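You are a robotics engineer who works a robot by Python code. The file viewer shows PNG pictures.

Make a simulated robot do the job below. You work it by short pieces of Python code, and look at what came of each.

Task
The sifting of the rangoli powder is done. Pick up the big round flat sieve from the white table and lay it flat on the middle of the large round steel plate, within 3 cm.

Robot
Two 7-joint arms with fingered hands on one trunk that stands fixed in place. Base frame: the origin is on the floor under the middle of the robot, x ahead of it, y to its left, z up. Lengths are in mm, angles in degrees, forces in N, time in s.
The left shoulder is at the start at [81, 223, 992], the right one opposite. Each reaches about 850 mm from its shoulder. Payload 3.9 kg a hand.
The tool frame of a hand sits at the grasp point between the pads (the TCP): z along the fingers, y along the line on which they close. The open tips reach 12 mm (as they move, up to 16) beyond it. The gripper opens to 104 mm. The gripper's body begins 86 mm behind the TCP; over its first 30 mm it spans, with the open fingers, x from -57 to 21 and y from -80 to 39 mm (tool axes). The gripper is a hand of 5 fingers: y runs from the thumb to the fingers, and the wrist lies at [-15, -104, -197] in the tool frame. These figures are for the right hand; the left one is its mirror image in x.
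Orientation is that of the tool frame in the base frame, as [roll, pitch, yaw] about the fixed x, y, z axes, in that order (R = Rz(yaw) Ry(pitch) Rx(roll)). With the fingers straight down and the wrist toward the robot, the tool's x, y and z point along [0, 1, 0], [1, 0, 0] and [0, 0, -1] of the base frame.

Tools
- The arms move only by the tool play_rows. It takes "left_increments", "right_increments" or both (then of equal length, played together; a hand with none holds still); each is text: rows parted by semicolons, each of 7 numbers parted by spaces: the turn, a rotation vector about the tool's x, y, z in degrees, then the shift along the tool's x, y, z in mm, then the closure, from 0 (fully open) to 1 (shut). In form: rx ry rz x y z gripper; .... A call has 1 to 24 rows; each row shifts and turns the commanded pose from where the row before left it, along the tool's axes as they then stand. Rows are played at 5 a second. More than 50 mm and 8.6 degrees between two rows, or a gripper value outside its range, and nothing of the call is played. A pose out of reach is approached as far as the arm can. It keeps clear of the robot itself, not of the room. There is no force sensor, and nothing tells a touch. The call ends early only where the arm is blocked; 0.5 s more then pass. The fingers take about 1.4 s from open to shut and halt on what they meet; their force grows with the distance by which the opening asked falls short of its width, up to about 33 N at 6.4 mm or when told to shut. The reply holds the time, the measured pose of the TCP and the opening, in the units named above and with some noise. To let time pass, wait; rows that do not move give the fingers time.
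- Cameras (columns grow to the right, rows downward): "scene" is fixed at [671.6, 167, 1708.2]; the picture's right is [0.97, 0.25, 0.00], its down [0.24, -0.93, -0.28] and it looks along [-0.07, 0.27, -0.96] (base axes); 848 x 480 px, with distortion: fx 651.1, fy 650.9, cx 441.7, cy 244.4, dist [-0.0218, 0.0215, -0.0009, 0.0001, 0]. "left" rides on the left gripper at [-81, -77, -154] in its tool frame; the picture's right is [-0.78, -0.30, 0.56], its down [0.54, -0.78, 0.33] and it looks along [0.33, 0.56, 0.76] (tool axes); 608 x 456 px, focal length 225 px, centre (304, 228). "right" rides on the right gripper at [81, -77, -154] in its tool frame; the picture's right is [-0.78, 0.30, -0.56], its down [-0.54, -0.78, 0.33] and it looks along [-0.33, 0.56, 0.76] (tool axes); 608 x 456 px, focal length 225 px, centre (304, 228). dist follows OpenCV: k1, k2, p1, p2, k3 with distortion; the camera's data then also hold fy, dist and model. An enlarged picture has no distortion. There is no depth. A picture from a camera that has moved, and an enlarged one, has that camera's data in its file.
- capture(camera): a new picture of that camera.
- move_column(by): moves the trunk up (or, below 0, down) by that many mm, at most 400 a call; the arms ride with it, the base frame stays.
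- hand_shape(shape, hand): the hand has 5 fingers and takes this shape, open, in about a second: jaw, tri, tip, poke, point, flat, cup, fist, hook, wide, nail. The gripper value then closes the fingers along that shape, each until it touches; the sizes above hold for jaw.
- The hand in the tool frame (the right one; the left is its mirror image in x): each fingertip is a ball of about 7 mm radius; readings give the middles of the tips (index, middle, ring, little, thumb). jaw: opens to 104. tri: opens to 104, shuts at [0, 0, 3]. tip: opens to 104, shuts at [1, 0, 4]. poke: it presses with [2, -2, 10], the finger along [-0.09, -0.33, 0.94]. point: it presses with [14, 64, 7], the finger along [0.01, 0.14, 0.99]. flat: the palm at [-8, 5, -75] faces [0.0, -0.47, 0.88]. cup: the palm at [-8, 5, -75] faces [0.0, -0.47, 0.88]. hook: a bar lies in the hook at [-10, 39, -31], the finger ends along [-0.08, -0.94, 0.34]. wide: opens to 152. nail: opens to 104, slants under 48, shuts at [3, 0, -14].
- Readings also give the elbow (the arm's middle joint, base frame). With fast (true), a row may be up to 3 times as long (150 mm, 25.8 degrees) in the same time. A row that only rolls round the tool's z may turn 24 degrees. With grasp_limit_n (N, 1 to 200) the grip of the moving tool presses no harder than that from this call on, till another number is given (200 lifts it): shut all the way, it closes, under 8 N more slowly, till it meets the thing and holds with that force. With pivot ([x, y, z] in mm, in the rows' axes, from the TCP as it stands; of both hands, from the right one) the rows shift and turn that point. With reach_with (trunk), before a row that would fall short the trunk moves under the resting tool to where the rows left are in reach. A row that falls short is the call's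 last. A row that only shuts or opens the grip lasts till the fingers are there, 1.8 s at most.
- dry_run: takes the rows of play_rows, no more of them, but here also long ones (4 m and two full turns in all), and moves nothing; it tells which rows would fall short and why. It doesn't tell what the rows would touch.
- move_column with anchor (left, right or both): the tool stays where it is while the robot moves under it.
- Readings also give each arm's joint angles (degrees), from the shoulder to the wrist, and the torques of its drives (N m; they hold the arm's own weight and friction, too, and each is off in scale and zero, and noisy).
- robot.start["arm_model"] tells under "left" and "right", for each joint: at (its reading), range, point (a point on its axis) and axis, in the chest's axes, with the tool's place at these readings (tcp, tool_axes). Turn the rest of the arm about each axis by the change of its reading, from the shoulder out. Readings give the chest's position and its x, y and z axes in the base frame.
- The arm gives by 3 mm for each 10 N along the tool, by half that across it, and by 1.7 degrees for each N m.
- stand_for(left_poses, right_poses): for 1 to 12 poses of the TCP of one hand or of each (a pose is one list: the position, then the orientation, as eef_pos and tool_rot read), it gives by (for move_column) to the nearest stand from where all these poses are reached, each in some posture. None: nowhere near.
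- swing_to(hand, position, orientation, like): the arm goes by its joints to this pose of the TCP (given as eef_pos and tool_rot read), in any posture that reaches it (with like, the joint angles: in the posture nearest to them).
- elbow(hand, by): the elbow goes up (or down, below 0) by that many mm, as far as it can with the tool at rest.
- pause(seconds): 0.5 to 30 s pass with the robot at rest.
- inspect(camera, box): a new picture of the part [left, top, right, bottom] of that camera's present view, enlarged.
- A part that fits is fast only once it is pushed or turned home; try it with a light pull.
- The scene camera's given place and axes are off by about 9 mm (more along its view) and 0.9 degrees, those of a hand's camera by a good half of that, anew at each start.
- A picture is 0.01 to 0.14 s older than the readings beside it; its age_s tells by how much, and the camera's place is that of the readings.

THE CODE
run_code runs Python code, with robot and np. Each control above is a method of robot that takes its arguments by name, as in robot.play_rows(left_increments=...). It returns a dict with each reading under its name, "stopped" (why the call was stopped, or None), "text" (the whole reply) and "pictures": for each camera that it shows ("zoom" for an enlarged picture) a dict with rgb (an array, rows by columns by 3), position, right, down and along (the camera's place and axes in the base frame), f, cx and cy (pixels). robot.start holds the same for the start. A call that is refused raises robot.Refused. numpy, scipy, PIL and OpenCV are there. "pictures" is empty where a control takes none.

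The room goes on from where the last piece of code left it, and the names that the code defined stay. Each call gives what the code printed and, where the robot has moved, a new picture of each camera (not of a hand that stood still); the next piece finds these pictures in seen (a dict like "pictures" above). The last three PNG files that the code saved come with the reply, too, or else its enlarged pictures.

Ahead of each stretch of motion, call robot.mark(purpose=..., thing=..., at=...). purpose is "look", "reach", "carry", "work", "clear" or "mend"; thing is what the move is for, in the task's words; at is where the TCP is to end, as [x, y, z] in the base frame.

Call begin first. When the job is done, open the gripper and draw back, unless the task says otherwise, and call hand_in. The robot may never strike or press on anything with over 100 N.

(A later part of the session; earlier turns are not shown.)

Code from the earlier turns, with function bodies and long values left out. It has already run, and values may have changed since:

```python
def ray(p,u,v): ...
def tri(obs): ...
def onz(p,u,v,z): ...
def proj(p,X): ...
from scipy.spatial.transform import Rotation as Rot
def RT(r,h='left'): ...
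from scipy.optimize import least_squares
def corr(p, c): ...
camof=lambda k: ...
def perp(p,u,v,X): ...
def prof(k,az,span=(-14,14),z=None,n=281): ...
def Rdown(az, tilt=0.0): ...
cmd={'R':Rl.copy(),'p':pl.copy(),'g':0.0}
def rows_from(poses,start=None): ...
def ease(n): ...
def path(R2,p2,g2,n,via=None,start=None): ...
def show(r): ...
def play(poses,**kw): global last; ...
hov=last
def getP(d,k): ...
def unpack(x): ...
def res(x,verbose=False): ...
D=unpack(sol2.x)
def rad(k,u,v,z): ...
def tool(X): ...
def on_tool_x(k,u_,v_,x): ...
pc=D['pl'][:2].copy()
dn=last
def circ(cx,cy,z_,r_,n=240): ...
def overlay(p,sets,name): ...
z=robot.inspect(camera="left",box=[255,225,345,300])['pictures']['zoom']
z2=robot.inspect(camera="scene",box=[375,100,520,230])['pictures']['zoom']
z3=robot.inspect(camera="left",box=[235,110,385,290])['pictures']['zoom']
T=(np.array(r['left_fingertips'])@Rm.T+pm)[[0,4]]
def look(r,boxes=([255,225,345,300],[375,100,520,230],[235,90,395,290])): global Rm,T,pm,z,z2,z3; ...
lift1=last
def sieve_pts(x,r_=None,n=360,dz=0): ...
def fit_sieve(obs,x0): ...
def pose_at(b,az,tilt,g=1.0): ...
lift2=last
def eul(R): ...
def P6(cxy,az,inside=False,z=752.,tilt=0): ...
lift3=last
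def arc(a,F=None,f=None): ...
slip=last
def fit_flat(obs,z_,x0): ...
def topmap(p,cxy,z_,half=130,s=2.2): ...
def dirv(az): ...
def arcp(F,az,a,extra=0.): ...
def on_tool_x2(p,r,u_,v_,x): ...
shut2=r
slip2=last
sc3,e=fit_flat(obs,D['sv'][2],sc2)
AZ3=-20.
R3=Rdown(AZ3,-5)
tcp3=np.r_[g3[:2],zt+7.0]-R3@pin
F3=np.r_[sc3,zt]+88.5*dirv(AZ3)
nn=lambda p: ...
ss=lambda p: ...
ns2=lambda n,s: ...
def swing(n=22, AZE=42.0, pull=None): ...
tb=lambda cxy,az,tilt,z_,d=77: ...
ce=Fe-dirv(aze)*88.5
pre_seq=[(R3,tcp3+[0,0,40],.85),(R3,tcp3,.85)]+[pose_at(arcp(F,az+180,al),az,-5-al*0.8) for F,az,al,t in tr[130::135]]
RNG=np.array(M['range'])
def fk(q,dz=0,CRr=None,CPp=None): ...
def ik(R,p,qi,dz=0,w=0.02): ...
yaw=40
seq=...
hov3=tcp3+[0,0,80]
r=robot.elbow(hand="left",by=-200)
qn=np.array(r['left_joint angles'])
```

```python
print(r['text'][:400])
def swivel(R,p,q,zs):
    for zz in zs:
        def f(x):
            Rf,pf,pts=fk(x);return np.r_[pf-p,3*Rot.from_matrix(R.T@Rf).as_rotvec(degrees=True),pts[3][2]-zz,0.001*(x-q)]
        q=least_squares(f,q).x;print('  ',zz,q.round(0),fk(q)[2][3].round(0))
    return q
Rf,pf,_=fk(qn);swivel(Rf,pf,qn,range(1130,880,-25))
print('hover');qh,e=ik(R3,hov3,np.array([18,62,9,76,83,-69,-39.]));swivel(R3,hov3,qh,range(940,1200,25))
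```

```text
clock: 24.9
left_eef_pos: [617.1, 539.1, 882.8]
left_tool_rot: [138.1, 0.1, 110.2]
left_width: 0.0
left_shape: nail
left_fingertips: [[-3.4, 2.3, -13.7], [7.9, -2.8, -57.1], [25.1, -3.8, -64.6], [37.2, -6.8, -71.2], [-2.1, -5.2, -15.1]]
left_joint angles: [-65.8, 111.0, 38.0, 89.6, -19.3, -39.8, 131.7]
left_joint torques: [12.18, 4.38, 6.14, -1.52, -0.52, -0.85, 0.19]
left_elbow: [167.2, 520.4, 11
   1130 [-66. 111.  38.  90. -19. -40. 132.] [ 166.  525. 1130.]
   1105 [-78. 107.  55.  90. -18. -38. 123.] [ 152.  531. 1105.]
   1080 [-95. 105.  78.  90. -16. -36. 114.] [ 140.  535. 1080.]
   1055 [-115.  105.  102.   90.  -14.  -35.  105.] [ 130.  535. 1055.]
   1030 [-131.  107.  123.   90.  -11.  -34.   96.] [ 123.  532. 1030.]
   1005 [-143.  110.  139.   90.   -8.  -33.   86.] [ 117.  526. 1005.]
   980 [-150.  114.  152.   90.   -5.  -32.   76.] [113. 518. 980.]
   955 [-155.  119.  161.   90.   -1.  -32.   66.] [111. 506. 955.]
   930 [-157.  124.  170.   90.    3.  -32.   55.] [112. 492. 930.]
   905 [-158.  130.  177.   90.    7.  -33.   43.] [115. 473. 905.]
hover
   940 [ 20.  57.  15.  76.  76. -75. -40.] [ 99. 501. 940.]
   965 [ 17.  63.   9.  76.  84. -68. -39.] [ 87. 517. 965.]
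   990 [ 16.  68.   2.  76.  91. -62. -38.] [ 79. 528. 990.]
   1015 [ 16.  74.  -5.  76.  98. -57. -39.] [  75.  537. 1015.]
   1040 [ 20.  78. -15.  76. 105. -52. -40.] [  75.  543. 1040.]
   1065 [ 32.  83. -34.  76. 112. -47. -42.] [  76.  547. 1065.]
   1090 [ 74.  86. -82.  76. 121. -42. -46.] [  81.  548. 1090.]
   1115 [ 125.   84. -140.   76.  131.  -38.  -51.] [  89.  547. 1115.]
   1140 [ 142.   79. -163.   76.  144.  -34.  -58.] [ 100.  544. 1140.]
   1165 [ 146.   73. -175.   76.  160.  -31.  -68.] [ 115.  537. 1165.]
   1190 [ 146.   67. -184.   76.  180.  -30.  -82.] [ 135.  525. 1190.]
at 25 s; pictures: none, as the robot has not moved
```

```python
from scipy.optimize import minimize
def swing_cost(qh,verbose=False):
    P_=[fk(qn+(qh-qn)*s) for s in np.linspace(0,1,9)]
    X=np.array([p[1] for p in P_]);Rh_=P_[-1][0]
    L=np.linalg.norm(np.diff(X,axis=0),axis=1).sum()
    rem=np.linalg.norm(X[-1]-(tcp3+[0,0,50]))
    rot=sum(np.degrees(Rot.from_matrix(a[0].T@b[0]).magnitude()) for a,b in zip(P_[:-1],P_[1:]));rrem=np.degrees(Rot.from_matrix(Rh_.T@R3).magnitude())
    pen=5*max(0,835-X[:,2].min())+10*max(0,qh[1]-72)+5*max(0,-15-qh[0])+5*max(0,qh[0]-40)
    if verbose:
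        print(qh.round(0),'L',round(L),'rem',round(rem),'rot',round(rot),round(rrem),'pen',round(pen,1))
        for p in P_[::2]: print('    ',p[1].round(0),np.round(eul(p[0])),p[2][3].round(0))
    return L+1.15*rem+2*rot+2.3*rrem+pen
best=[]
for seed in ([18,62,9,76,83,-69,-39.],[0,65,20,80,20,-40,40.],[0,65,20,76,-100,60,140.],[-10,70,30,85,0,-30,60.]):
    s=minimize(swing_cost,np.array(seed),method='L-BFGS-B',bounds=[(a+5,b-5) for a,b in RNG],options={'maxiter':150});best.append((s.fun,s.x));swing_cost(s.x,True);print(round(s.fun))
```

```text
[-17.  71.  10.  96.   2. -14.  67.] L 222 rem 48 rot 25 42 pen 11.3
     [615. 538. 884.] [138.  -0. 110.] [ 166.  525. 1130.]
     [566. 601. 892.] [141.  -6. 113.] [ 110.  543. 1126.]
     [525. 626. 878.] [145.  -8. 112.] [  61.  551. 1100.]
     [504. 612. 854.] [146.  -8. 107.] [  28.  548. 1056.]
     [511. 563. 835.] [144.  -5.  99.] [  16.  534. 1002.]
436
[-15.  72.  11. 101.  24. -28.  40.] L 242 rem 42 rot 35 37 pen 0.2
     [615. 538. 884.] [138.  -0. 110.] [ 166.  525. 1130.]
     [562. 605. 894.] [142.  -9. 115.] [ 111.  543. 1128.]
     [516. 630. 879.] [147. -13. 115.] [  63.  551. 1103.]
     [494. 612. 853.] [152. -14. 109.] [  32.  548. 1059.]
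     [501. 557. 835.] [153. -12.  99.] [  22.  536. 1006.]
444
[  2.  65.  17.  85. -95.  58. 143.] L 249 rem 35 rot 56 7 pen 0
     [615. 538. 884.] [138.  -0. 110.] [ 166.  525. 1130.]
     [593. 558. 940.] [138.  -3.  96.] [ 101.  545. 1128.]
     [546. 573. 936.] [145.  -7.  86.] [  52.  551. 1093.]
     [498. 576. 891.] [157.  -8.  78.] [  32.  544. 1035.]
     [466. 561. 835.] [171.  -5.  71.] [ 48. 524. 972.]
417
[-20.  69.  13. 101.   4. -22.  61.] L 225 rem 41 rot 25 43 pen 24.1
     [615. 538. 884.] [138.  -0. 110.] [ 166.  525. 1130.]
     [564. 600. 892.] [141.  -7. 114.] [ 108.  543. 1125.]
     [519. 624. 878.] [144. -10. 113.] [  58.  551. 1097.]
     [496. 610. 854.] [146. -10. 109.] [  22.  547. 1052.]
     [499. 562. 835.] [145.  -9. 102.] [  8. 532. 996.]
444
at 25 s; pictures: none, as the robot has not moved
```

```python
s=minimize(swing_cost,np.array([-10,62,15,95,25,-35,35.]),method='L-BFGS-B',bounds=[(-10,30),(40,62),(-60,60),(60,125),(-60,100),(-90,-25),(-60,100)],options={'maxiter':150})
swing_cost(s.x,True);qs=s.x;Rs,ps,_=fk(qs)
X=np.array([fk(qn+(qs-qn)*t)[1] for t in np.linspace(0,1,20)]);print('max y',X[:,1].max(),'min z',X[:,2].min())
if X[:,1].max()<680 and X[:,2].min()>825:
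    r=robot.swing_to(hand="left",position=[float(t) for t in ps],orientation=eul(Rs),like=[float(t) for t in qs]);show(r);last=r
    qn=np.array(r['left_joint angles']);cmd['R'],cmd['p']=RT(r)
    print(robot.dry_run(left_increments=rows_from(seq))['text'])
```

```text
[-10.  62.  14. 101.  24. -32.  35.] L 295 rem 42 rot 36 42 pen 0
     [615. 538. 884.] [138.  -0. 110.] [ 166.  525. 1130.]
     [554. 623. 903.] [140.  -8. 118.] [  98.  546. 1122.]
     [501. 654. 887.] [145. -11. 120.] [  44.  551. 1083.]
     [482. 631. 854.] [150. -11. 115.] [  14.  540. 1023.]
     [503. 562. 835.] [150.  -8. 104.] [ 16. 515. 955.]
max y 654.2047857326982 min z 835.0000000022376
stopped None
clock 27.4
left_eef_pos [503.1, 561.9, 835.8]
left_tool_rot [150.0, -7.4, 104.3]
left_width 0.0
left_shape nail
left_fingertips [[-3.4, 2.3, -13.7], [7.9, -2.8, -57.1], [25.1, -3.8, -64.6], [37.2, -6.8, -71.2], [-2.1, -5.2, -15.1]]
left_joint angles [-9.9, 61.0, 14.5, 101.7, 24.1, -32.5, 33.5]
left_joint torques [5.03, 14.08, 6.14, 2.45, -0.41, 0.87, 0.24]
left_elbow [17.4, 512.0, 949.3]
chest position [-0.2, 1.2, 1109.0]
every row is in reach
left fingertips at the last pose, as now bent (base frame): [[673.0, 249.0, 788.0], [650.0, 253.0, 827.0], [641.0, 268.0, 833.0], [633.0, 278.0, 838.0], [664.0, 248.0, 787.0]]
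at 27 s; pictures: scene, left
```

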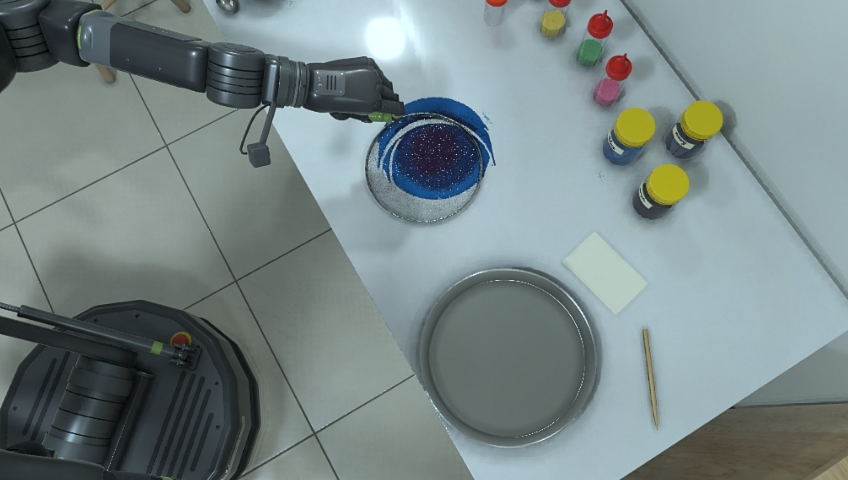

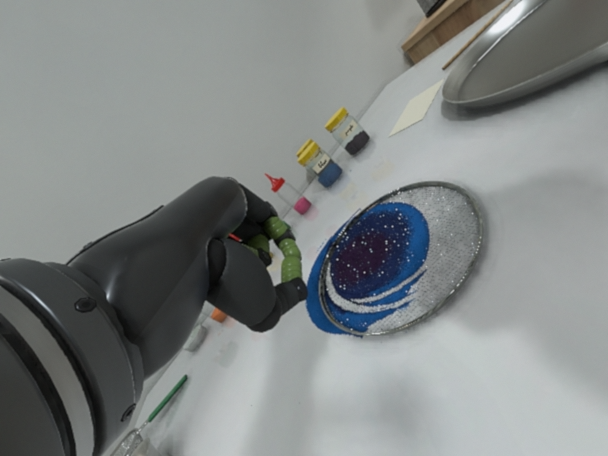

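```python
cmd['R'],cmd['p']=Rs.copy(),ps.copy()
print(tcp3)
pre=tcp3+[0,0,8]
pp=[(R,p,0.85) for R,p,g in path(R3,pre,0.85,10,via=[np.r_[tcp3[:2],800]])]
c=np.r_[sc3,D['sv'][2:]]
r=play(pp,grasp_limit_n=20)
look(r,([255,225,345,300],[345,95,515,235],[230,105,390,300]))
```

```text
[476.54 561.4  751.56]
stopped None
clock 30.0
left_eef_pos [477.5, 562.2, 759.8]
left_tool_rot [175.0, 0.2, 69.8]
left_width 16.4
left_shape nail
left_fingertips [[-3.9, 16.0, -13.9], [8.5, -3.7, -48.6], [25.0, -7.1, -54.7], [37.1, -7.7, -61.6], [-2.4, -15.8, -14.6]]
left_joint angles [-67.2, 103.2, 35.0, 71.3, 159.6, -28.2, -73.7]
left_joint torques [9.72, 5.99, 5.05, -2.63, 0.45, 0.13, 0.15]
left_elbow [124.9, 537.9, 1117.4]
chest position [-0.3, 1.9, 1109.8]
cmd [476.5 561.4 759.6] 0.85
tips [[489.99 553.5  775.06]
 [460.72 565.87 772.98]]
at 30 s; pictures: scene, left, o1.png, o2.png, o3.png
```

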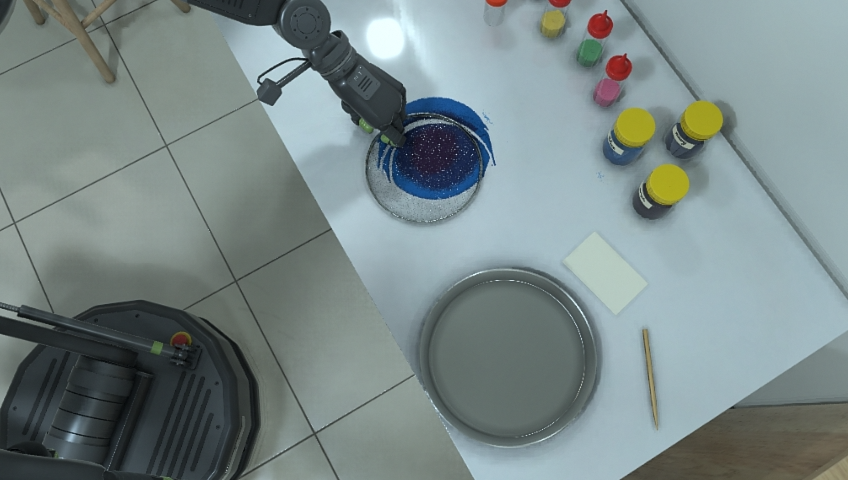

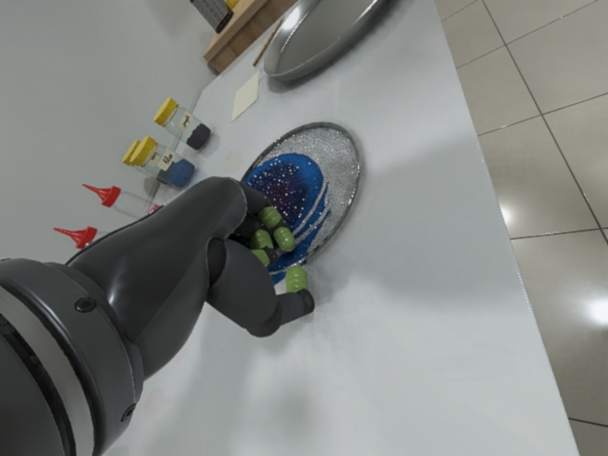

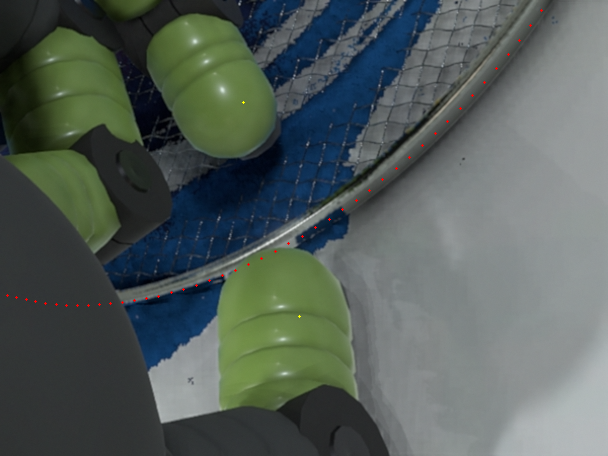

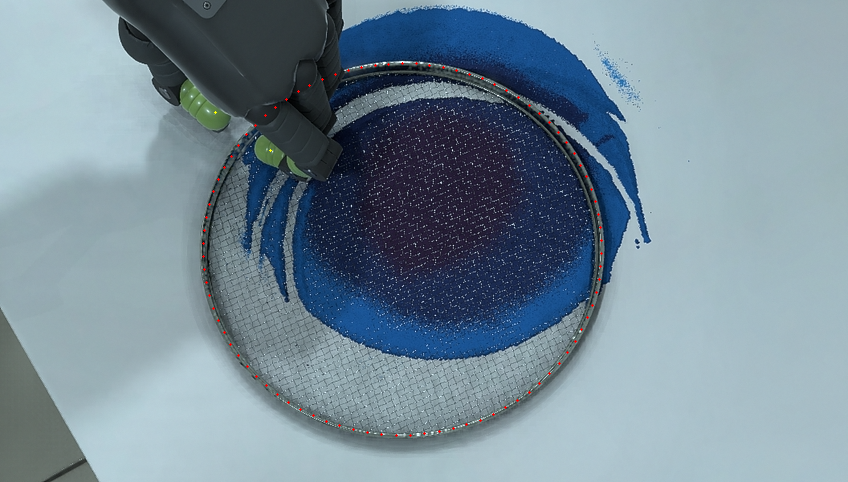

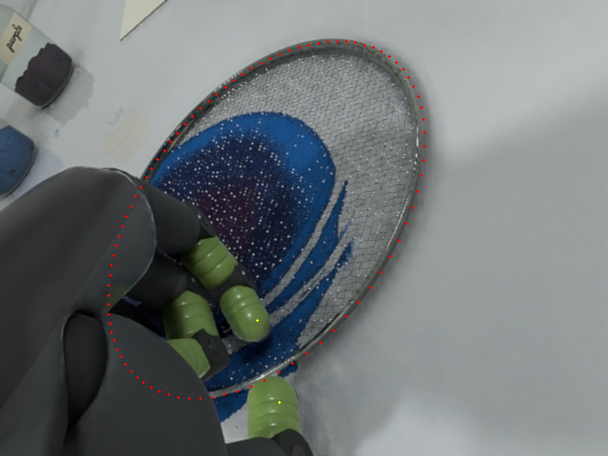

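```python
Rm,pm=RT(last);print('pinch radius',np.linalg.norm(T.mean(0)[:2]-sc3), 'angle',np.degrees(np.arctan2(*(T.mean(0)[:2]-sc3)[::-1])))
piv=np.array([-3.0,0.5,-7.0])
tr=swing(pull=71)
def drag_pose(i):
    F,az,al,t=tr[i];return pose_at(arcp(F,az+180,al),az,-5-al*0.8)
idx=np.linspace(0,400,21).astype(int)[1:]
drag=[drag_pose(i) for i in idx]
print(robot.dry_run(left_increments=rows_from([(R3,tcp3,1.)]+drag))['text'])
print(robot.dry_run(left_increments=rows_from(seq[1:]))['text'])
for R,p,g in drag: print(p.round(1),np.round(eul(R),1))
```

```text
pinch radius 88.03788135510659 angle 159.3564732082901
left hand would fall short: row 11, 12, 13, 14, 15, 16 (row 11: joint 2, 5 at its end (1 is at the shoulder); short by 9.0 mm and 3.0 degrees; another posture of the arm reaches the last pose; with reach_with the robot looks for a place from which the rows are in reach)
left fingertips at the last pose, as now bent (base frame): [[473.0, 343.0, 775.0], [447.0, 336.0, 807.0], [434.0, 345.0, 814.0], [424.0, 353.0, 820.0], [448.0, 322.0, 773.0]]
left hand would fall short: row 3, 4, 5, 6, 7, 8, 9, 10, 11, 12, 13 (row 3: joint 2, 5 at its end (1 is at the shoulder); short by 62.0 mm and 20.0 degrees; another posture of the arm reaches the last pose; with reach_with the robot looks for a place from which the rows are in reach)
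left fingertips at the last pose, as now bent (base frame): [[685.0, 254.0, 794.0], [653.0, 255.0, 819.0], [642.0, 268.0, 824.0], [635.0, 278.0, 831.0], [656.0, 245.0, 784.0]]
[476.4 561.4 759.5] [174.2   0.   70. ]
[477.7 560.5 767.2] [172.2   0.   70.1]
[478.4 555.1 776.3] [169.8   0.   71.7]
[478.1 545.4 783.9] [167.8   0.   74.8]
[476.8 532.2 787.1] [167.    0.   79.2]
[475.1 516.3 787.1] [167.    0.   84.5]
[474.3 498.1 787.1] [167.    0.   90.6]
[475.3 478.7 787.1] [167.   0.  97.]
[478.5 459.  787.1] [167.   -0.  103.7]
[483.9 440.2 787.1] [167.    0.  110.2]
[490.9 423.1 787.1] [167.    0.  116.3]
[496.5 407.3 787.1] [167.    0.  121.8]
[498.7 392.1 787.1] [167.    0.  126.4]
[497.4 378.1 787.1] [167.    0.  129.8]
[492.4 366.2 786.2] [167.2   0.  131.7]
[483.6 357.  781.6] [168.4   0.  132. ]
[474.4 348.6 774.8] [170.2   0.  132. ]
[466.6 341.7 767.5] [172.1   0.  132. ]
[461.3 336.9 761.8] [173.6   0.  132. ]
[459.4 335.1 759.4] [174.2   0.  132. ]
at 30 s; pictures: scene
```

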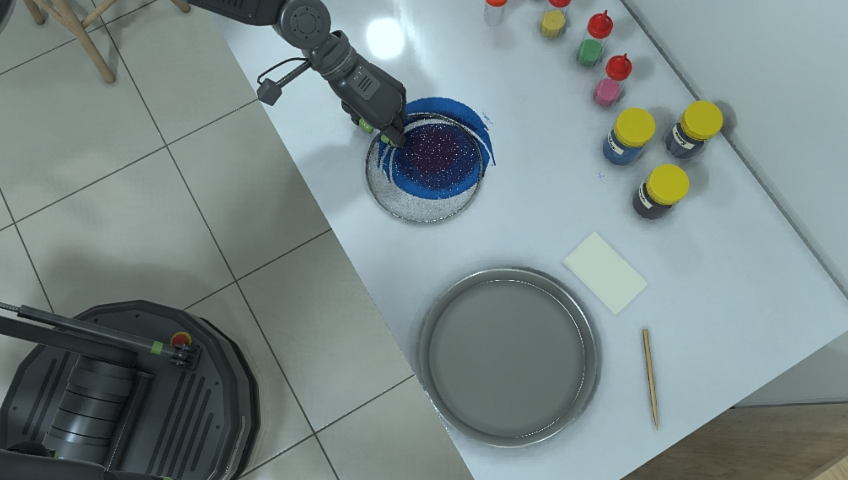

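```python
sm=lambda x:np.clip(x,0,1)**2*(3-2*np.clip(x,0,1))
def make_drag(t_mid,t_end,al_max=10,n=20):
    out=[]
    for i in np.linspace(0,400,n+1).astype(int)[1:]:
        F,az,al,t=tr[i];al=1+(al-1)*(al_max-1)/9 if al>1 else al
        tilt=-5+(t_mid+5)*sm(t/0.2)+(t_end-t_mid)*sm((t-0.45)/0.4)
        out.append(pose_at(arcp(F,az+180,al),az,tilt))
    return out
for t_mid,t_end,al in [(-5,-5,10),(-5,-12,10),(-2,-10,12),(0,-10,12),(-8,-12,10),(-20,-15,10),(-25,-15,8)]:
    t=robot.dry_run(left_increments=rows_from([(R3,tcp3,1.)]+make_drag(t_mid,t_end,al)))['text'];print(t_mid,t_end,al,t.split('left fingertips')[0][:160])
```

```text
-5 -5 10 left hand would fall short: row 11, 12, 13, 14, 15, 16 (row 11: joint 2, 5 at its end (1 is at the shoulder); short by 11.0 mm and 4.0 degrees; another posture 
-5 -12 10 left hand would fall short: row 11, 12, 13, 14, 15, 16 (row 11: joint 2, 5 at its end (1 is at the shoulder); short by 11.0 mm and 4.0 degrees; another posture 
-2 -10 12 left hand would fall short: row 11, 12, 13, 14, 15, 16 (row 11: joint 2, 5 at its end (1 is at the shoulder); short by 12.0 mm and 4.0 degrees; another posture 
0 -10 12 left hand would fall short: row 11, 12, 13, 14, 15, 16 (row 11: joint 2, 5 at its end (1 is at the shoulder); short by 12.0 mm and 4.0 degrees; another posture 
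-8 -12 10 left hand would fall short: row 11, 12, 13, 14, 15, 16 (row 11: joint 2, 5 at its end (1 is at the shoulder); short by 10.0 mm and 3.0 degrees; another posture 
-20 -15 10 left hand would fall short: row 3, 11, 12, 13, 14, 15, 16 (row 3: joint 1, 5 at its end (1 is at the shoulder); short by 7.0 mm and 5.0 degrees; another posture
-25 -15 8 left hand would fall short: row 2, 3, 4, 11, 12, 13, 14, 15, 16 (row 2: joint 1, 5 at its end (1 is at the shoulder); short by 6.0 mm and 3.0 degrees; another p
at 30 s; pictures: scene
```

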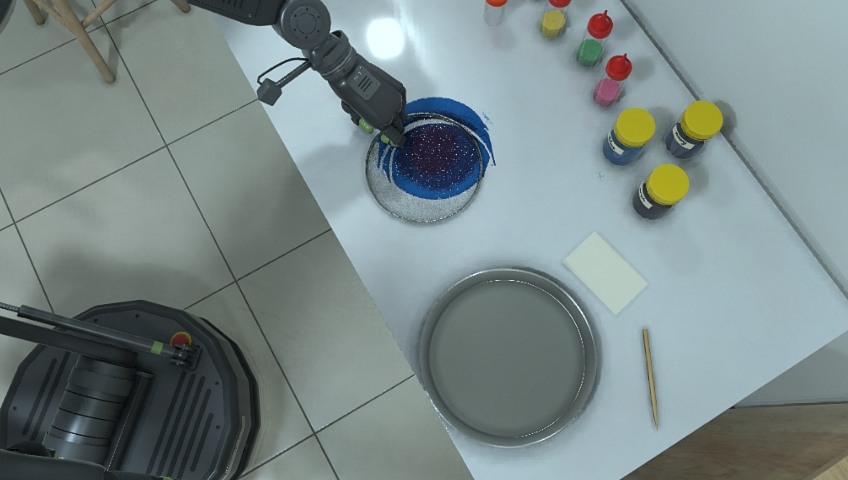

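```python
obsq={'start':[39.7,92.2,17.4,110.2,94.0,-94.6,20.9],'hov':hov['left_joint angles'],'dn':dn['left_joint angles'],'lift1':lift1['left_joint angles'],'lift2':lift2['left_joint angles'],'lift3':lift3['left_joint angles'],'slip':slip['left_joint angles'],'shut2':shut2['left_joint angles'],'slip2':slip2['left_joint angles'],'col':[-65.8,111,38,89.6,-19.3,-39.8,131.8],'swing':[-9.9,61,14.5,101.7,24.1,-32.5,33.5],'now':last['left_joint angles']}
def swiv(q):
    pts=fk(np.array(q,float),0,np.eye(3),np.zeros(3))[2];S_,E,W=pts[1],pts[3],pts[5]
    n=(W-S_)/np.linalg.norm(W-S_);e=(E-S_)-n*((E-S_)@n);d=np.array([0,0,-1.]);d=d-n*(d@n);d/=np.linalg.norm(d);l=np.cross(n,d)
    return np.degrees(np.arctan2(e@l,e@d)).round(0),E.round(0),W.round(0)
for k,q in obsq.items(): print(k,np.round(q),swiv(q))
def test(poses,tag):
    t=robot.dry_run(left_increments=rows_from(poses))['text'];print(tag,t.split('left fingertips')[0][:110].strip())
dd=make_drag(-8,-12,10)
test([(R3,tcp3,1.)]+dd[1::2],'half rows')
test([(R3,tcp3,1.)]+dd[3::4],'quarter rows')
test([(R3,tcp3,1.)]+[dd[-1]],'direct')
test([(R3,tcp3,1.)]+dd[:9],'first 9')
for lead in (-20,-10,10,20):
    test([(R3,tcp3,1.)]+[(Rot.from_euler('z',lead*sm(i/4),degrees=True).as_matrix()@R,p,g) for i,(R,p,g) in enumerate(dd)],'lead %d'%lead)
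```

```text
start [ 40.  92.  17. 110.  94. -95.  21.] (np.float64(48.0), array([ 41., 548.,  28.]), array([201., 458., 270.]))
hov [-27. 128.  20. 103.  72. -64. 107.] (np.float64(123.0), array([148., 475., 177.]), array([423., 375.,  96.]))
dn [-33. 129.  19. 104.  62. -63. 118.] (np.float64(127.0), array([169., 469., 170.]), array([427., 365.,  51.]))
lift1 [-30. 129.  19. 105.  64. -64. 116.] (np.float64(126.0), array([160., 471., 175.]), array([422., 363.,  68.]))
lift2 [-31. 132.  18. 110.  54. -71. 127.] (np.float64(130.0), array([170., 459., 184.]), array([412., 337.,  49.]))
lift3 [-38. 133.  22. 115.  39. -86. 137.] (np.float64(130.0), array([193., 457., 169.]), array([403., 307.,   9.]))
slip [-28. 130.  21. 113.  43. -84. 126.] (np.float64(126.0), array([157., 467., 183.]), array([399., 323.,  68.]))
shut2 [-53. 126.  38.  59. 105. -34.  23.] (np.float64(118.0), array([211., 477., 111.]), array([509., 527.,  89.]))
slip2 [-32.  95.  39. 104.   8. -37.  91.] (np.float64(89.0), array([ 74., 546.,  29.]), array([367., 475.,  57.]))
col [-66. 111.  38.  90. -19. -40. 132.] (np.float64(118.0), array([162., 522.,  40.]), array([ 425.,  477., -102.]))
swing [-10.  61.  14. 102.  24. -32.  34.] (np.float64(66.0), array([  31.,  510., -154.]), array([ 332.,  510., -119.]))
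now [-67. 103.  35.  71. 160. -28. -74.] (np.float64(121.0), array([123., 537.,  20.]), array([ 381.,  614., -120.]))
half rows left hand would fall short: row 6, 7, 8, 9, 10, 11 (row 6: joint 2, 5 at its end (1 is at the shoulder); short
quarter rows left hand would fall short: row 4, 5, 6 (row 4: joint 2, 5 at its end (1 is at the shoulder); short by 46.0 mm
direct left hand would fall short: row 2 (row 2: joint 2, 5 at its end (1 is at the shoulder); short by 99.0 mm and 2
first 9 every row is in reach
lead -20 left hand would fall short: row 13, 14, 15, 16 (row 13: joint 2, 5 at its end (1 is at the shoulder); short by
lead -10 left hand would fall short: row 12, 13, 14, 15, 16 (row 12: joint 2, 5 at its end (1 is at the shoulder); shor
lead 10 left hand would fall short: row 10, 11, 12, 13, 14, 15, 16 (row 10: joint 2, 5 at its end (1 is at the shoulde
lead 20 left hand would fall short: row 9, 10, 11, 12, 13, 14, 15, 16, 17, 18, 19, 20, 21 (row 9: joint 2, 5 at its en
at 30 s; pictures: scene
```

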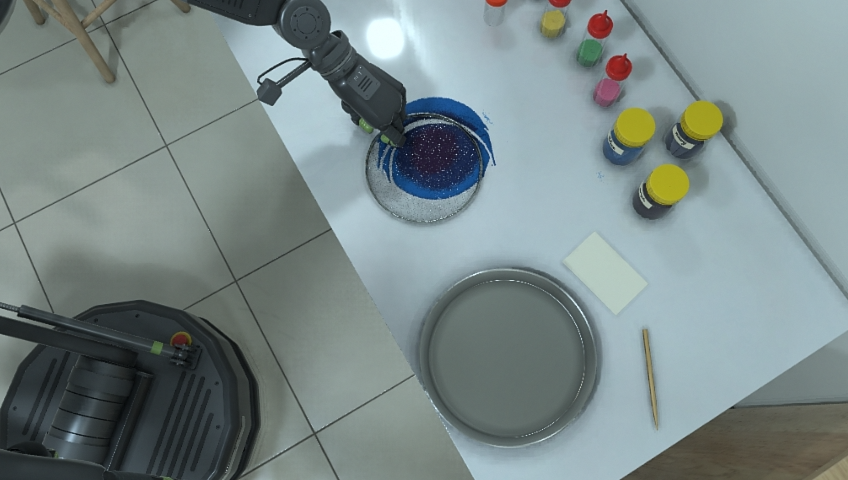

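```python
qn=np.array(last['left_joint angles'])
def ik_near(R,p,q):
    f=lambda x:np.r_[fk(x)[1]-p,3*Rot.from_matrix(R.T@fk(x)[0]).as_rotvec(degrees=True),0.02*(x-q)]
    return least_squares(f,np.clip(q,RNG[:,0]+.1,RNG[:,1]-.1),bounds=(RNG[:,0],RNG[:,1])).x
qa=ik_near(R3,tcp3+[0,0,65],qn);print(qa.round(0))
for seed in ([17,51,13,70,75,-68,-48.],[16,60,5,72,85,-60,-44.],[22,45,20,72,65,-78,-50.]):
    qb=ik_near(R3,tcp3+[0,0,65],np.array(seed));print('to',qb.round(0),fk(qb)[2][3].round(0))
    for s in np.linspace(0,1,7):
        Rf,pf,pts=fk(qa+(qb-qa)*s);print('   tcp',pf.round(0),'wrist',pts[5].round(0))
```

```text
[-49.  99.  29.  75. 141. -34. -57.]
to [ 19.  56.  15.  76.  76. -73. -41.] [ 98. 498. 934.]
   tcp [477. 561. 817.] wrist [ 368.  617. 1004.]
   tcp [455. 590. 836.] wrist [ 342.  641. 1022.]
   tcp [437. 607. 841.] wrist [ 322.  656. 1026.]
   tcp [428. 612. 835.] wrist [ 313.  661. 1020.]
   tcp [431. 605. 824.] wrist [ 317.  656. 1010.]
   tcp [448. 588. 816.] wrist [ 336.  641. 1002.]
   tcp [477. 561. 817.] wrist [ 368.  617. 1004.]
to [ 16.  64.   6.  76.  86. -65. -40.] [ 83. 519. 968.]
   tcp [477. 561. 817.] wrist [ 368.  617. 1004.]
   tcp [458. 587. 832.] wrist [ 346.  638. 1019.]
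   tcp [443. 602. 836.] wrist [ 329.  651. 1023.]
   tcp [435. 606. 832.] wrist [ 321.  655. 1018.]
   tcp [437. 600. 823.] wrist [ 325.  651. 1010.]
   tcp [452. 584. 817.] wrist [ 341.  638. 1004.]
   tcp [477. 561. 817.] wrist [ 368.  617. 1004.]
to [ 23.  48.  22.  76.  66. -82. -44.] [119. 473. 907.]
   tcp [477. 561. 817.] wrist [ 368.  617. 1004.]
   tcp [453. 593. 841.] wrist [ 339.  644. 1026.]
   tcp [433. 613. 846.] wrist [ 315.  661. 1030.]
   tcp [422. 620. 839.] wrist [ 304.  666. 1023.]
   tcp [426. 613. 825.] wrist [ 309.  661. 1010.]
   tcp [445. 593. 815.] wrist [ 331.  644. 1001.]
   tcp [477. 561. 817.] wrist [ 368.  617. 1004.]
at 30 s; pictures: none, as the robot has not moved
```

```python
hv=tcp3+[0,0,62]
r=play(path(R3,hv,0.85,5))
r=robot.swing_to(hand="left",position=[float(t) for t in hv],orientation=eul(R3),like=[21,52,18,76,71,-77,-42]);show(r);last=r
cmd['R'],cmd['p']=R3.copy(),hv.copy()
down=path(R3,tcp3,0.85,6)
dd=make_drag(-12,-10,10,n=18)
test(down+dd,'down+drag')
```

```text
stopped None
clock 31.4
left_eef_pos [477.4, 562.2, 814.0]
left_tool_rot [175.0, 0.1, 69.8]
left_width 16.4
left_shape nail
left_fingertips [[-3.9, 16.0, -13.9], [8.5, -3.7, -48.6], [25.0, -7.1, -54.7], [37.1, -7.7, -61.6], [-2.4, -15.8, -14.6]]
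left_joint angles [-48.6, 99.8, 26.6, 75.7, 142.6, -33.0, -58.3]
left_joint torques [8.84, 9.77, 6.03, -1.76, 0.35, 0.31, 0.23]
left_elbow [101.7, 544.6, 1131.3]
chest position [-0.6, 2.0, 1109.8]
cmd [476.5 561.4 813.6] 0.85
stopped None
clock 34.2
left_eef_pos [476.6, 560.5, 813.6]
left_tool_rot [175.1, -0.2, 70.1]
left_width 16.4
left_shape nail
left_fingertips [[-3.9, 16.0, -13.9], [8.5, -3.7, -48.6], [25.0, -7.1, -54.7], [37.1, -7.7, -61.6], [-2.4, -15.8, -14.6]]
left_joint angles [19.7, 52.2, 18.6, 76.5, 71.2, -77.0, -41.8]
left_joint torques [8.14, 14.06, 5.01, 3.97, 0.45, 0.75, 0.24]
left_elbow [104.3, 487.8, 920.2]
chest position [-0.3, 1.7, 1109.3]
down+drag every row is in reach
at 34 s; pictures: scene, left
```

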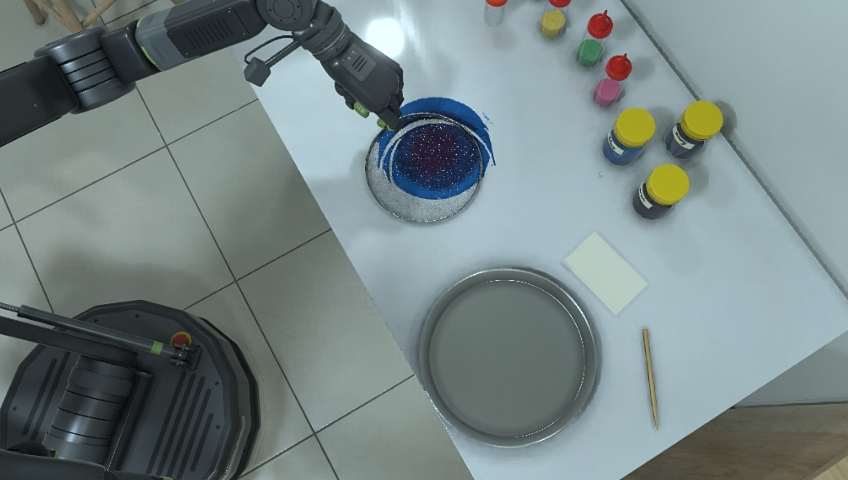

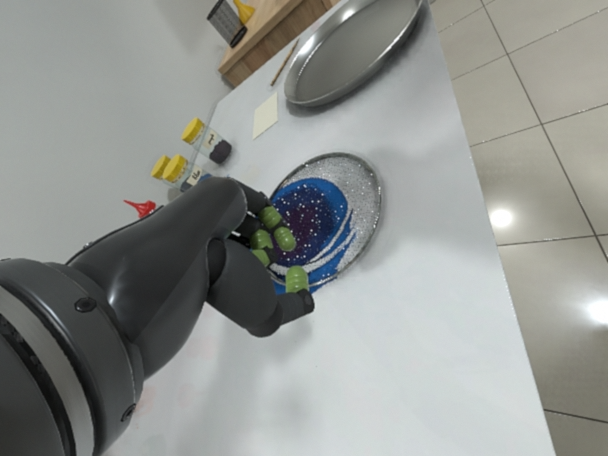

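```python
tcp3b=tcp3+1.2*dirv(AZ3)+[0.3,0.8,-0.2]
r=play(path(R3,tcp3b,0.85,7))
look(r,([255,225,345,300],[345,95,515,235],[230,105,390,300]))
test(dd,'drag')
```

```text
stopped None
clock 35.8
left_eef_pos [478.4, 562.3, 753.5]
left_tool_rot [175.0, -0.3, 70.2]
left_width 16.5
left_shape nail
left_fingertips [[-3.9, 16.0, -13.9], [8.5, -3.7, -48.6], [25.0, -7.1, -54.7], [37.1, -7.7, -61.6], [-2.3, -16.2, -16.3]]
left_joint angles [18.4, 48.2, 17.2, 70.8, 70.2, -71.1, -48.2]
left_joint torques [7.18, 12.1, 2.68, 2.86, 0.24, 0.23, 0.09]
left_elbow [103.4, 469.4, 900.2]
chest position [-0.8, 2.6, 1108.8]
cmd [478.  561.8 751.4] 0.85
tips [[490.91 553.57 768.72]
 [461.07 566.01 768.31]]
drag every row is in reach
at 36 s; pictures: scene, left, o1.png, o2.png, o3.png
```

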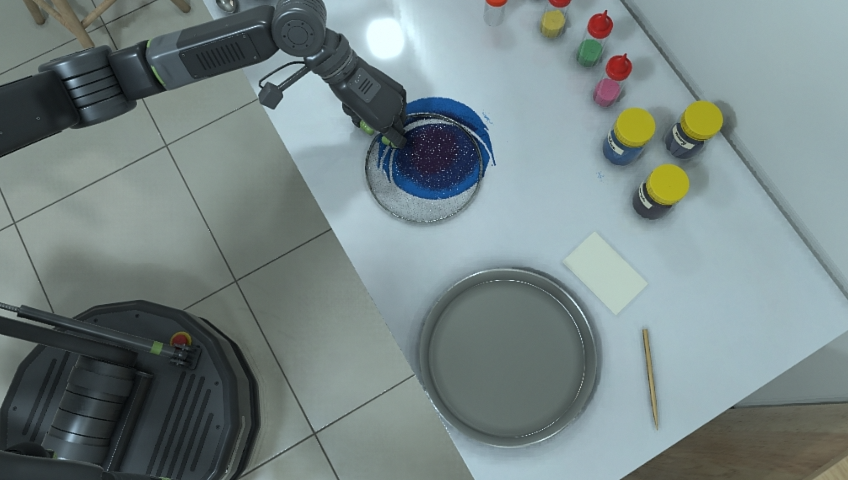

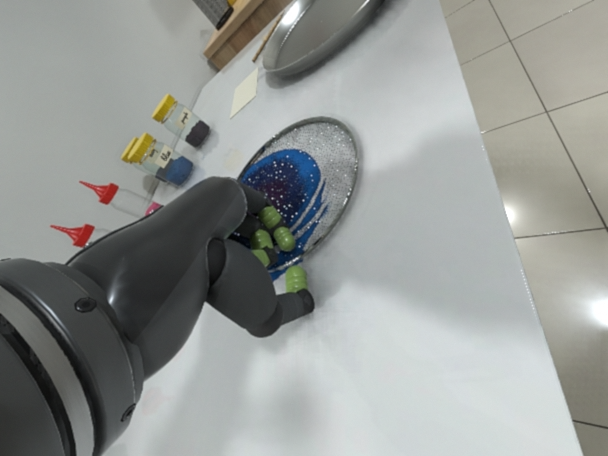

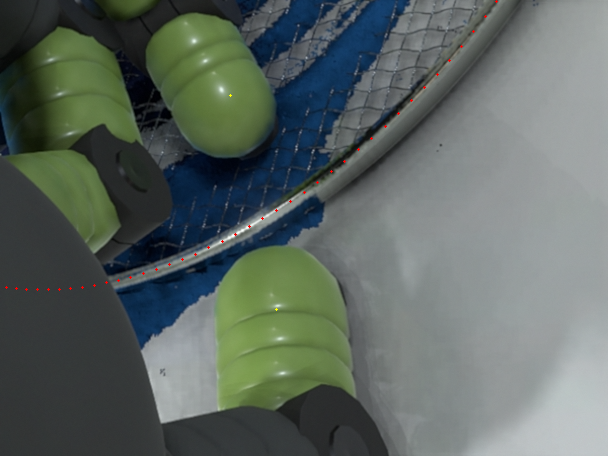

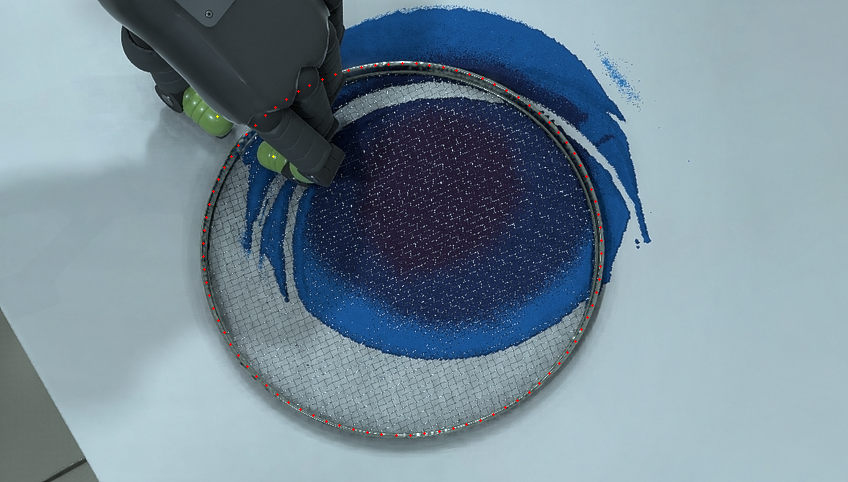

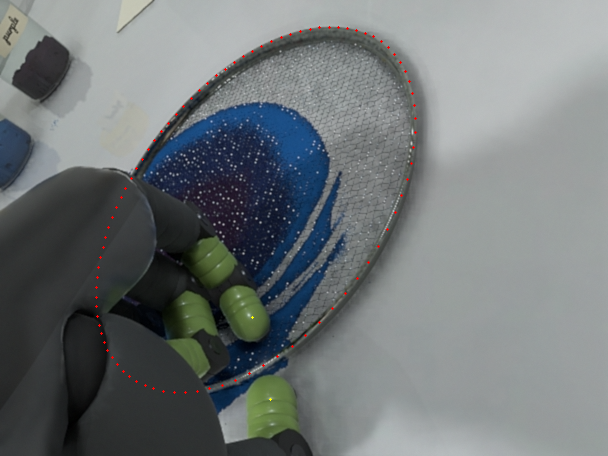

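```python
r=play([(R3,tcp3b+[0,0,-0.3],1.0)],grasp_limit_n=20)
robot.mark(purpose="carry",thing="big round flat sieve",at=[float(t) for t in dd[-1][1]])
off=np.r_[(tcp3b-tcp3)[:2],0]
up_rows=[]
for s in ease(5):
    up_rows.append(pose_at(arcp(F3+3*s*dirv(AZ3),AZ3+180,10*s)+off-[0,0,3*(1-s)],AZ3,-5-7*s))
r=play(up_rows)
look(r,([255,225,345,300],[345,95,515,235],[230,105,410,300]))
```

```text
stopped None
clock 37.6
left_eef_pos [478.3, 561.7, 752.2]
left_tool_rot [174.8, -0.2, 70.2]
left_width 0.8
left_shape nail
left_fingertips [[-4.0, 6.4, -13.4], [9.2, -4.2, -53.0], [24.6, -7.4, -60.5], [36.0, -7.9, -66.2], [-2.2, -8.4, -16.4]]
left_joint angles [18.5, 48.2, 17.2, 70.7, 70.3, -71.1, -48.3]
left_joint torques [5.92, 13.05, 3.12, 2.6, 0.01, -0.1, 0.1]
left_elbow [107.4, 474.0, 900.1]
chest position [-0.4, 2.6, 1108.8]
cmd [478.  561.8 751.1] 1.0
stopped None
clock 39.0
left_eef_pos [483.6, 559.8, 786.0]
left_tool_rot [168.1, 0.2, 70.2]
left_width 0.0
left_shape nail
left_fingertips [[-4.6, 4.8, -13.5], [9.0, -1.7, -58.9], [24.9, -3.8, -65.5], [36.9, -6.2, -70.6], [-2.2, -8.4, -16.4]]
left_joint angles [16.8, 48.0, 22.4, 74.0, 74.4, -71.2, -48.9]
left_joint torques [8.85, 15.17, 3.81, 3.9, 0.68, 0.49, 0.22]
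left_elbow [99.3, 472.1, 899.6]
chest position [0.2, 2.4, 1108.4]
cmd [484.1 559.5 787. ] 1.0
tips [[483.86 554.87 800.22]
 [471.96 561.71 800.32]]
at 39 s; pictures: scene, left, o1.png, o2.png, o3.png
```

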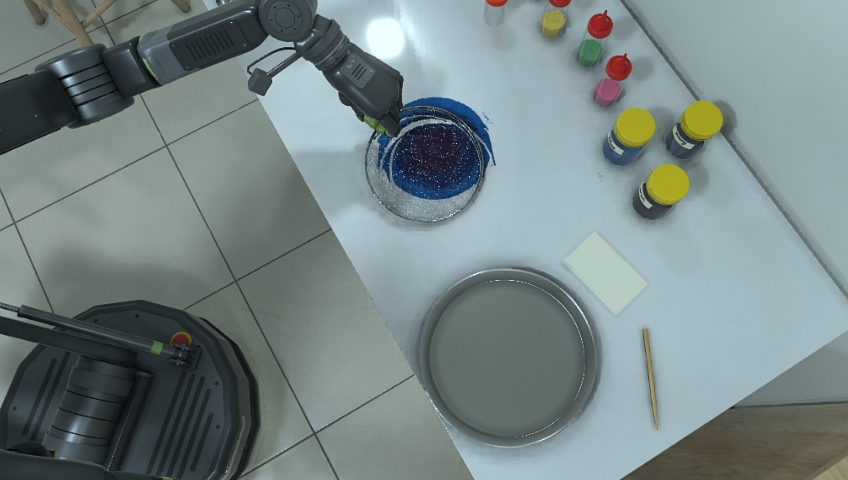

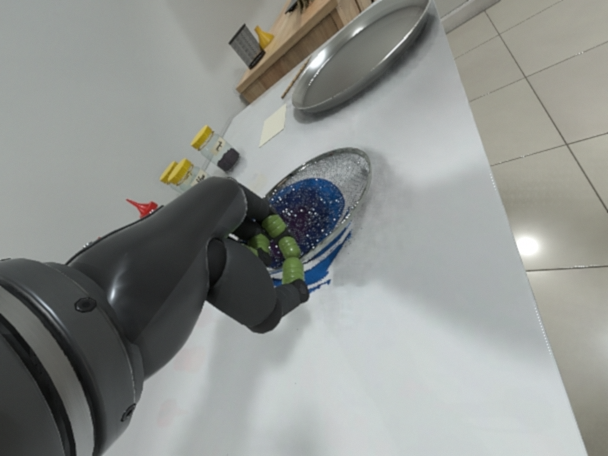

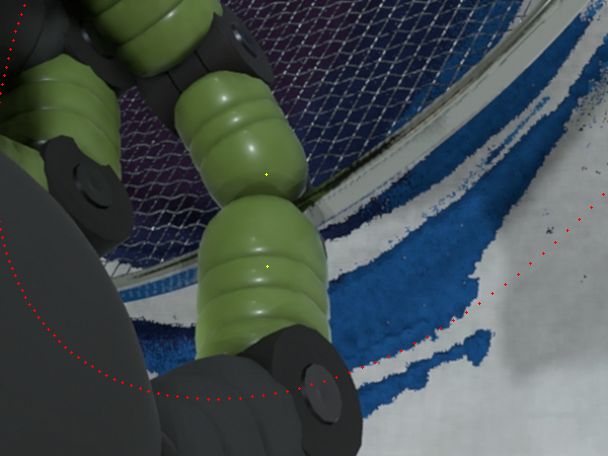

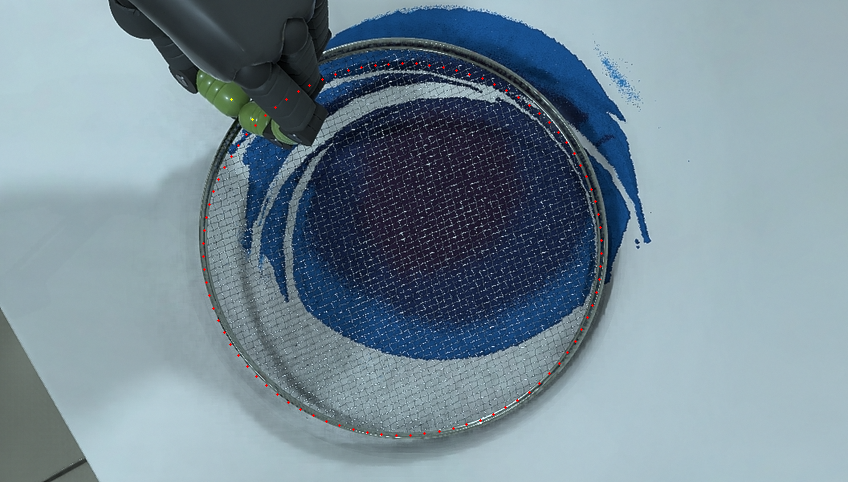

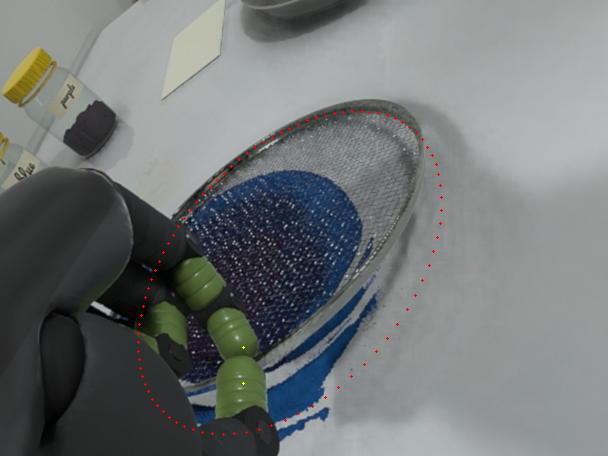

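```python
A,B,C=corr(z,D['cam']['l']),corr(z2,D['cam']['s']),corr(z3,D['cam']['l'])
obs=[(A,150,272),(A,350,176),(A,450,100),(A,550,8),(B,390,41),(B,201,235),(B,605,245),(B,420,437),(B,280,393),(B,540,97),(B,545,383),(C,375,102),(C,421,150),(C,260,144),(C,360,272)]
xs,e=fit_sieve(obs,np.r_[sc3,778,0,10]);print(xs,e)
X=sieve_pts(xs);print('low',X[X[:,2].argmin()])
bnow=cmd['p']+cmd['R']@piv
az_now=np.degrees(np.arctan2(*(xs[:2]-bnow[:2])[::-1]));print('axis',az_now)
Fn=bnow-(arcp(np.zeros(3),AZ3+180,10));print(Fn,F3)
n=20;rowsD=[];F=Fn.copy();prev=0
for k,t in enumerate(np.linspace(0,1,n*20+1)):
    az=AZ3+(42-AZ3)*sm(t/0.74);d=-3*sm(t/0.25)+70*sm((t-0.52)/0.48)
    F=F-dirv(az)*(d-prev);prev=d
    al=10-8.0*sm((t-0.72)/0.28)
    if k%20==0 and k: rowsD.append(pose_at(arcp(F,az+180,al),az,-12-3*sm((t-0.6)/0.4)))
Fe=F.copy();ce=Fe-dirv(42)*88.5;print('end centre',ce,nn(ce),ss(ce))
t=robot.dry_run(left_increments=rows_from(rowsD))['text'];print(t[:100])
if t.startswith('every') and abs(az_now-AZ3)<6:
    r=play(rowsD);c=np.r_[ce[:2],D['sv'][2:]]
    look(r,([255,225,345,300],[290,195,470,355],[230,105,430,320]))
```

```text
[560.16 526.13 781.13   6.49   9.07] [-0.57  0.21  0.15  0.61 -0.04  0.27  0.25  0.02  0.15  0.15 -0.15  0.23
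 -0.61 -0.11 -0.37]
low [630.64 474.91 763.95]
axis -21.634864577158645
[645.15 497.74 759.34] [640.91 498.38 759.34]
end centre [529.33 392.08 759.34] 51.74490721394034 -97.04831759186187
every row is in reach
left fingertips at the last pose, as now bent (base frame): [[467.0, 334.0, 77
stopped None
clock 43.2
left_eef_pos [463.4, 335.8, 763.2]
left_tool_rot [165.2, -0.1, 132.2]
left_width 0.0
left_shape nail
left_fingertips [[-4.2, 4.2, -14.0], [9.0, -1.7, -58.9], [24.9, -3.8, -65.5], [37.2, -4.9, -70.7], [-2.8, -9.1, -15.5]]
left_joint angles [8.8, 12.6, -4.1, 120.1, -24.4, -85.7, 43.4]
left_joint torques [7.05, 3.6, 1.01, 5.4, -0.71, 0.84, 0.21]
left_elbow [79.9, 294.1, 787.8]
chest position [0.0, 0.8, 1108.3]
cmd [462.9 336.3 762.6] 1.0
tips [[466.6  333.   777.8 ]
 [455.84 325.14 775.86]]
at 43 s; pictures: scene, left, o1.png, o2.png, o3.png
```

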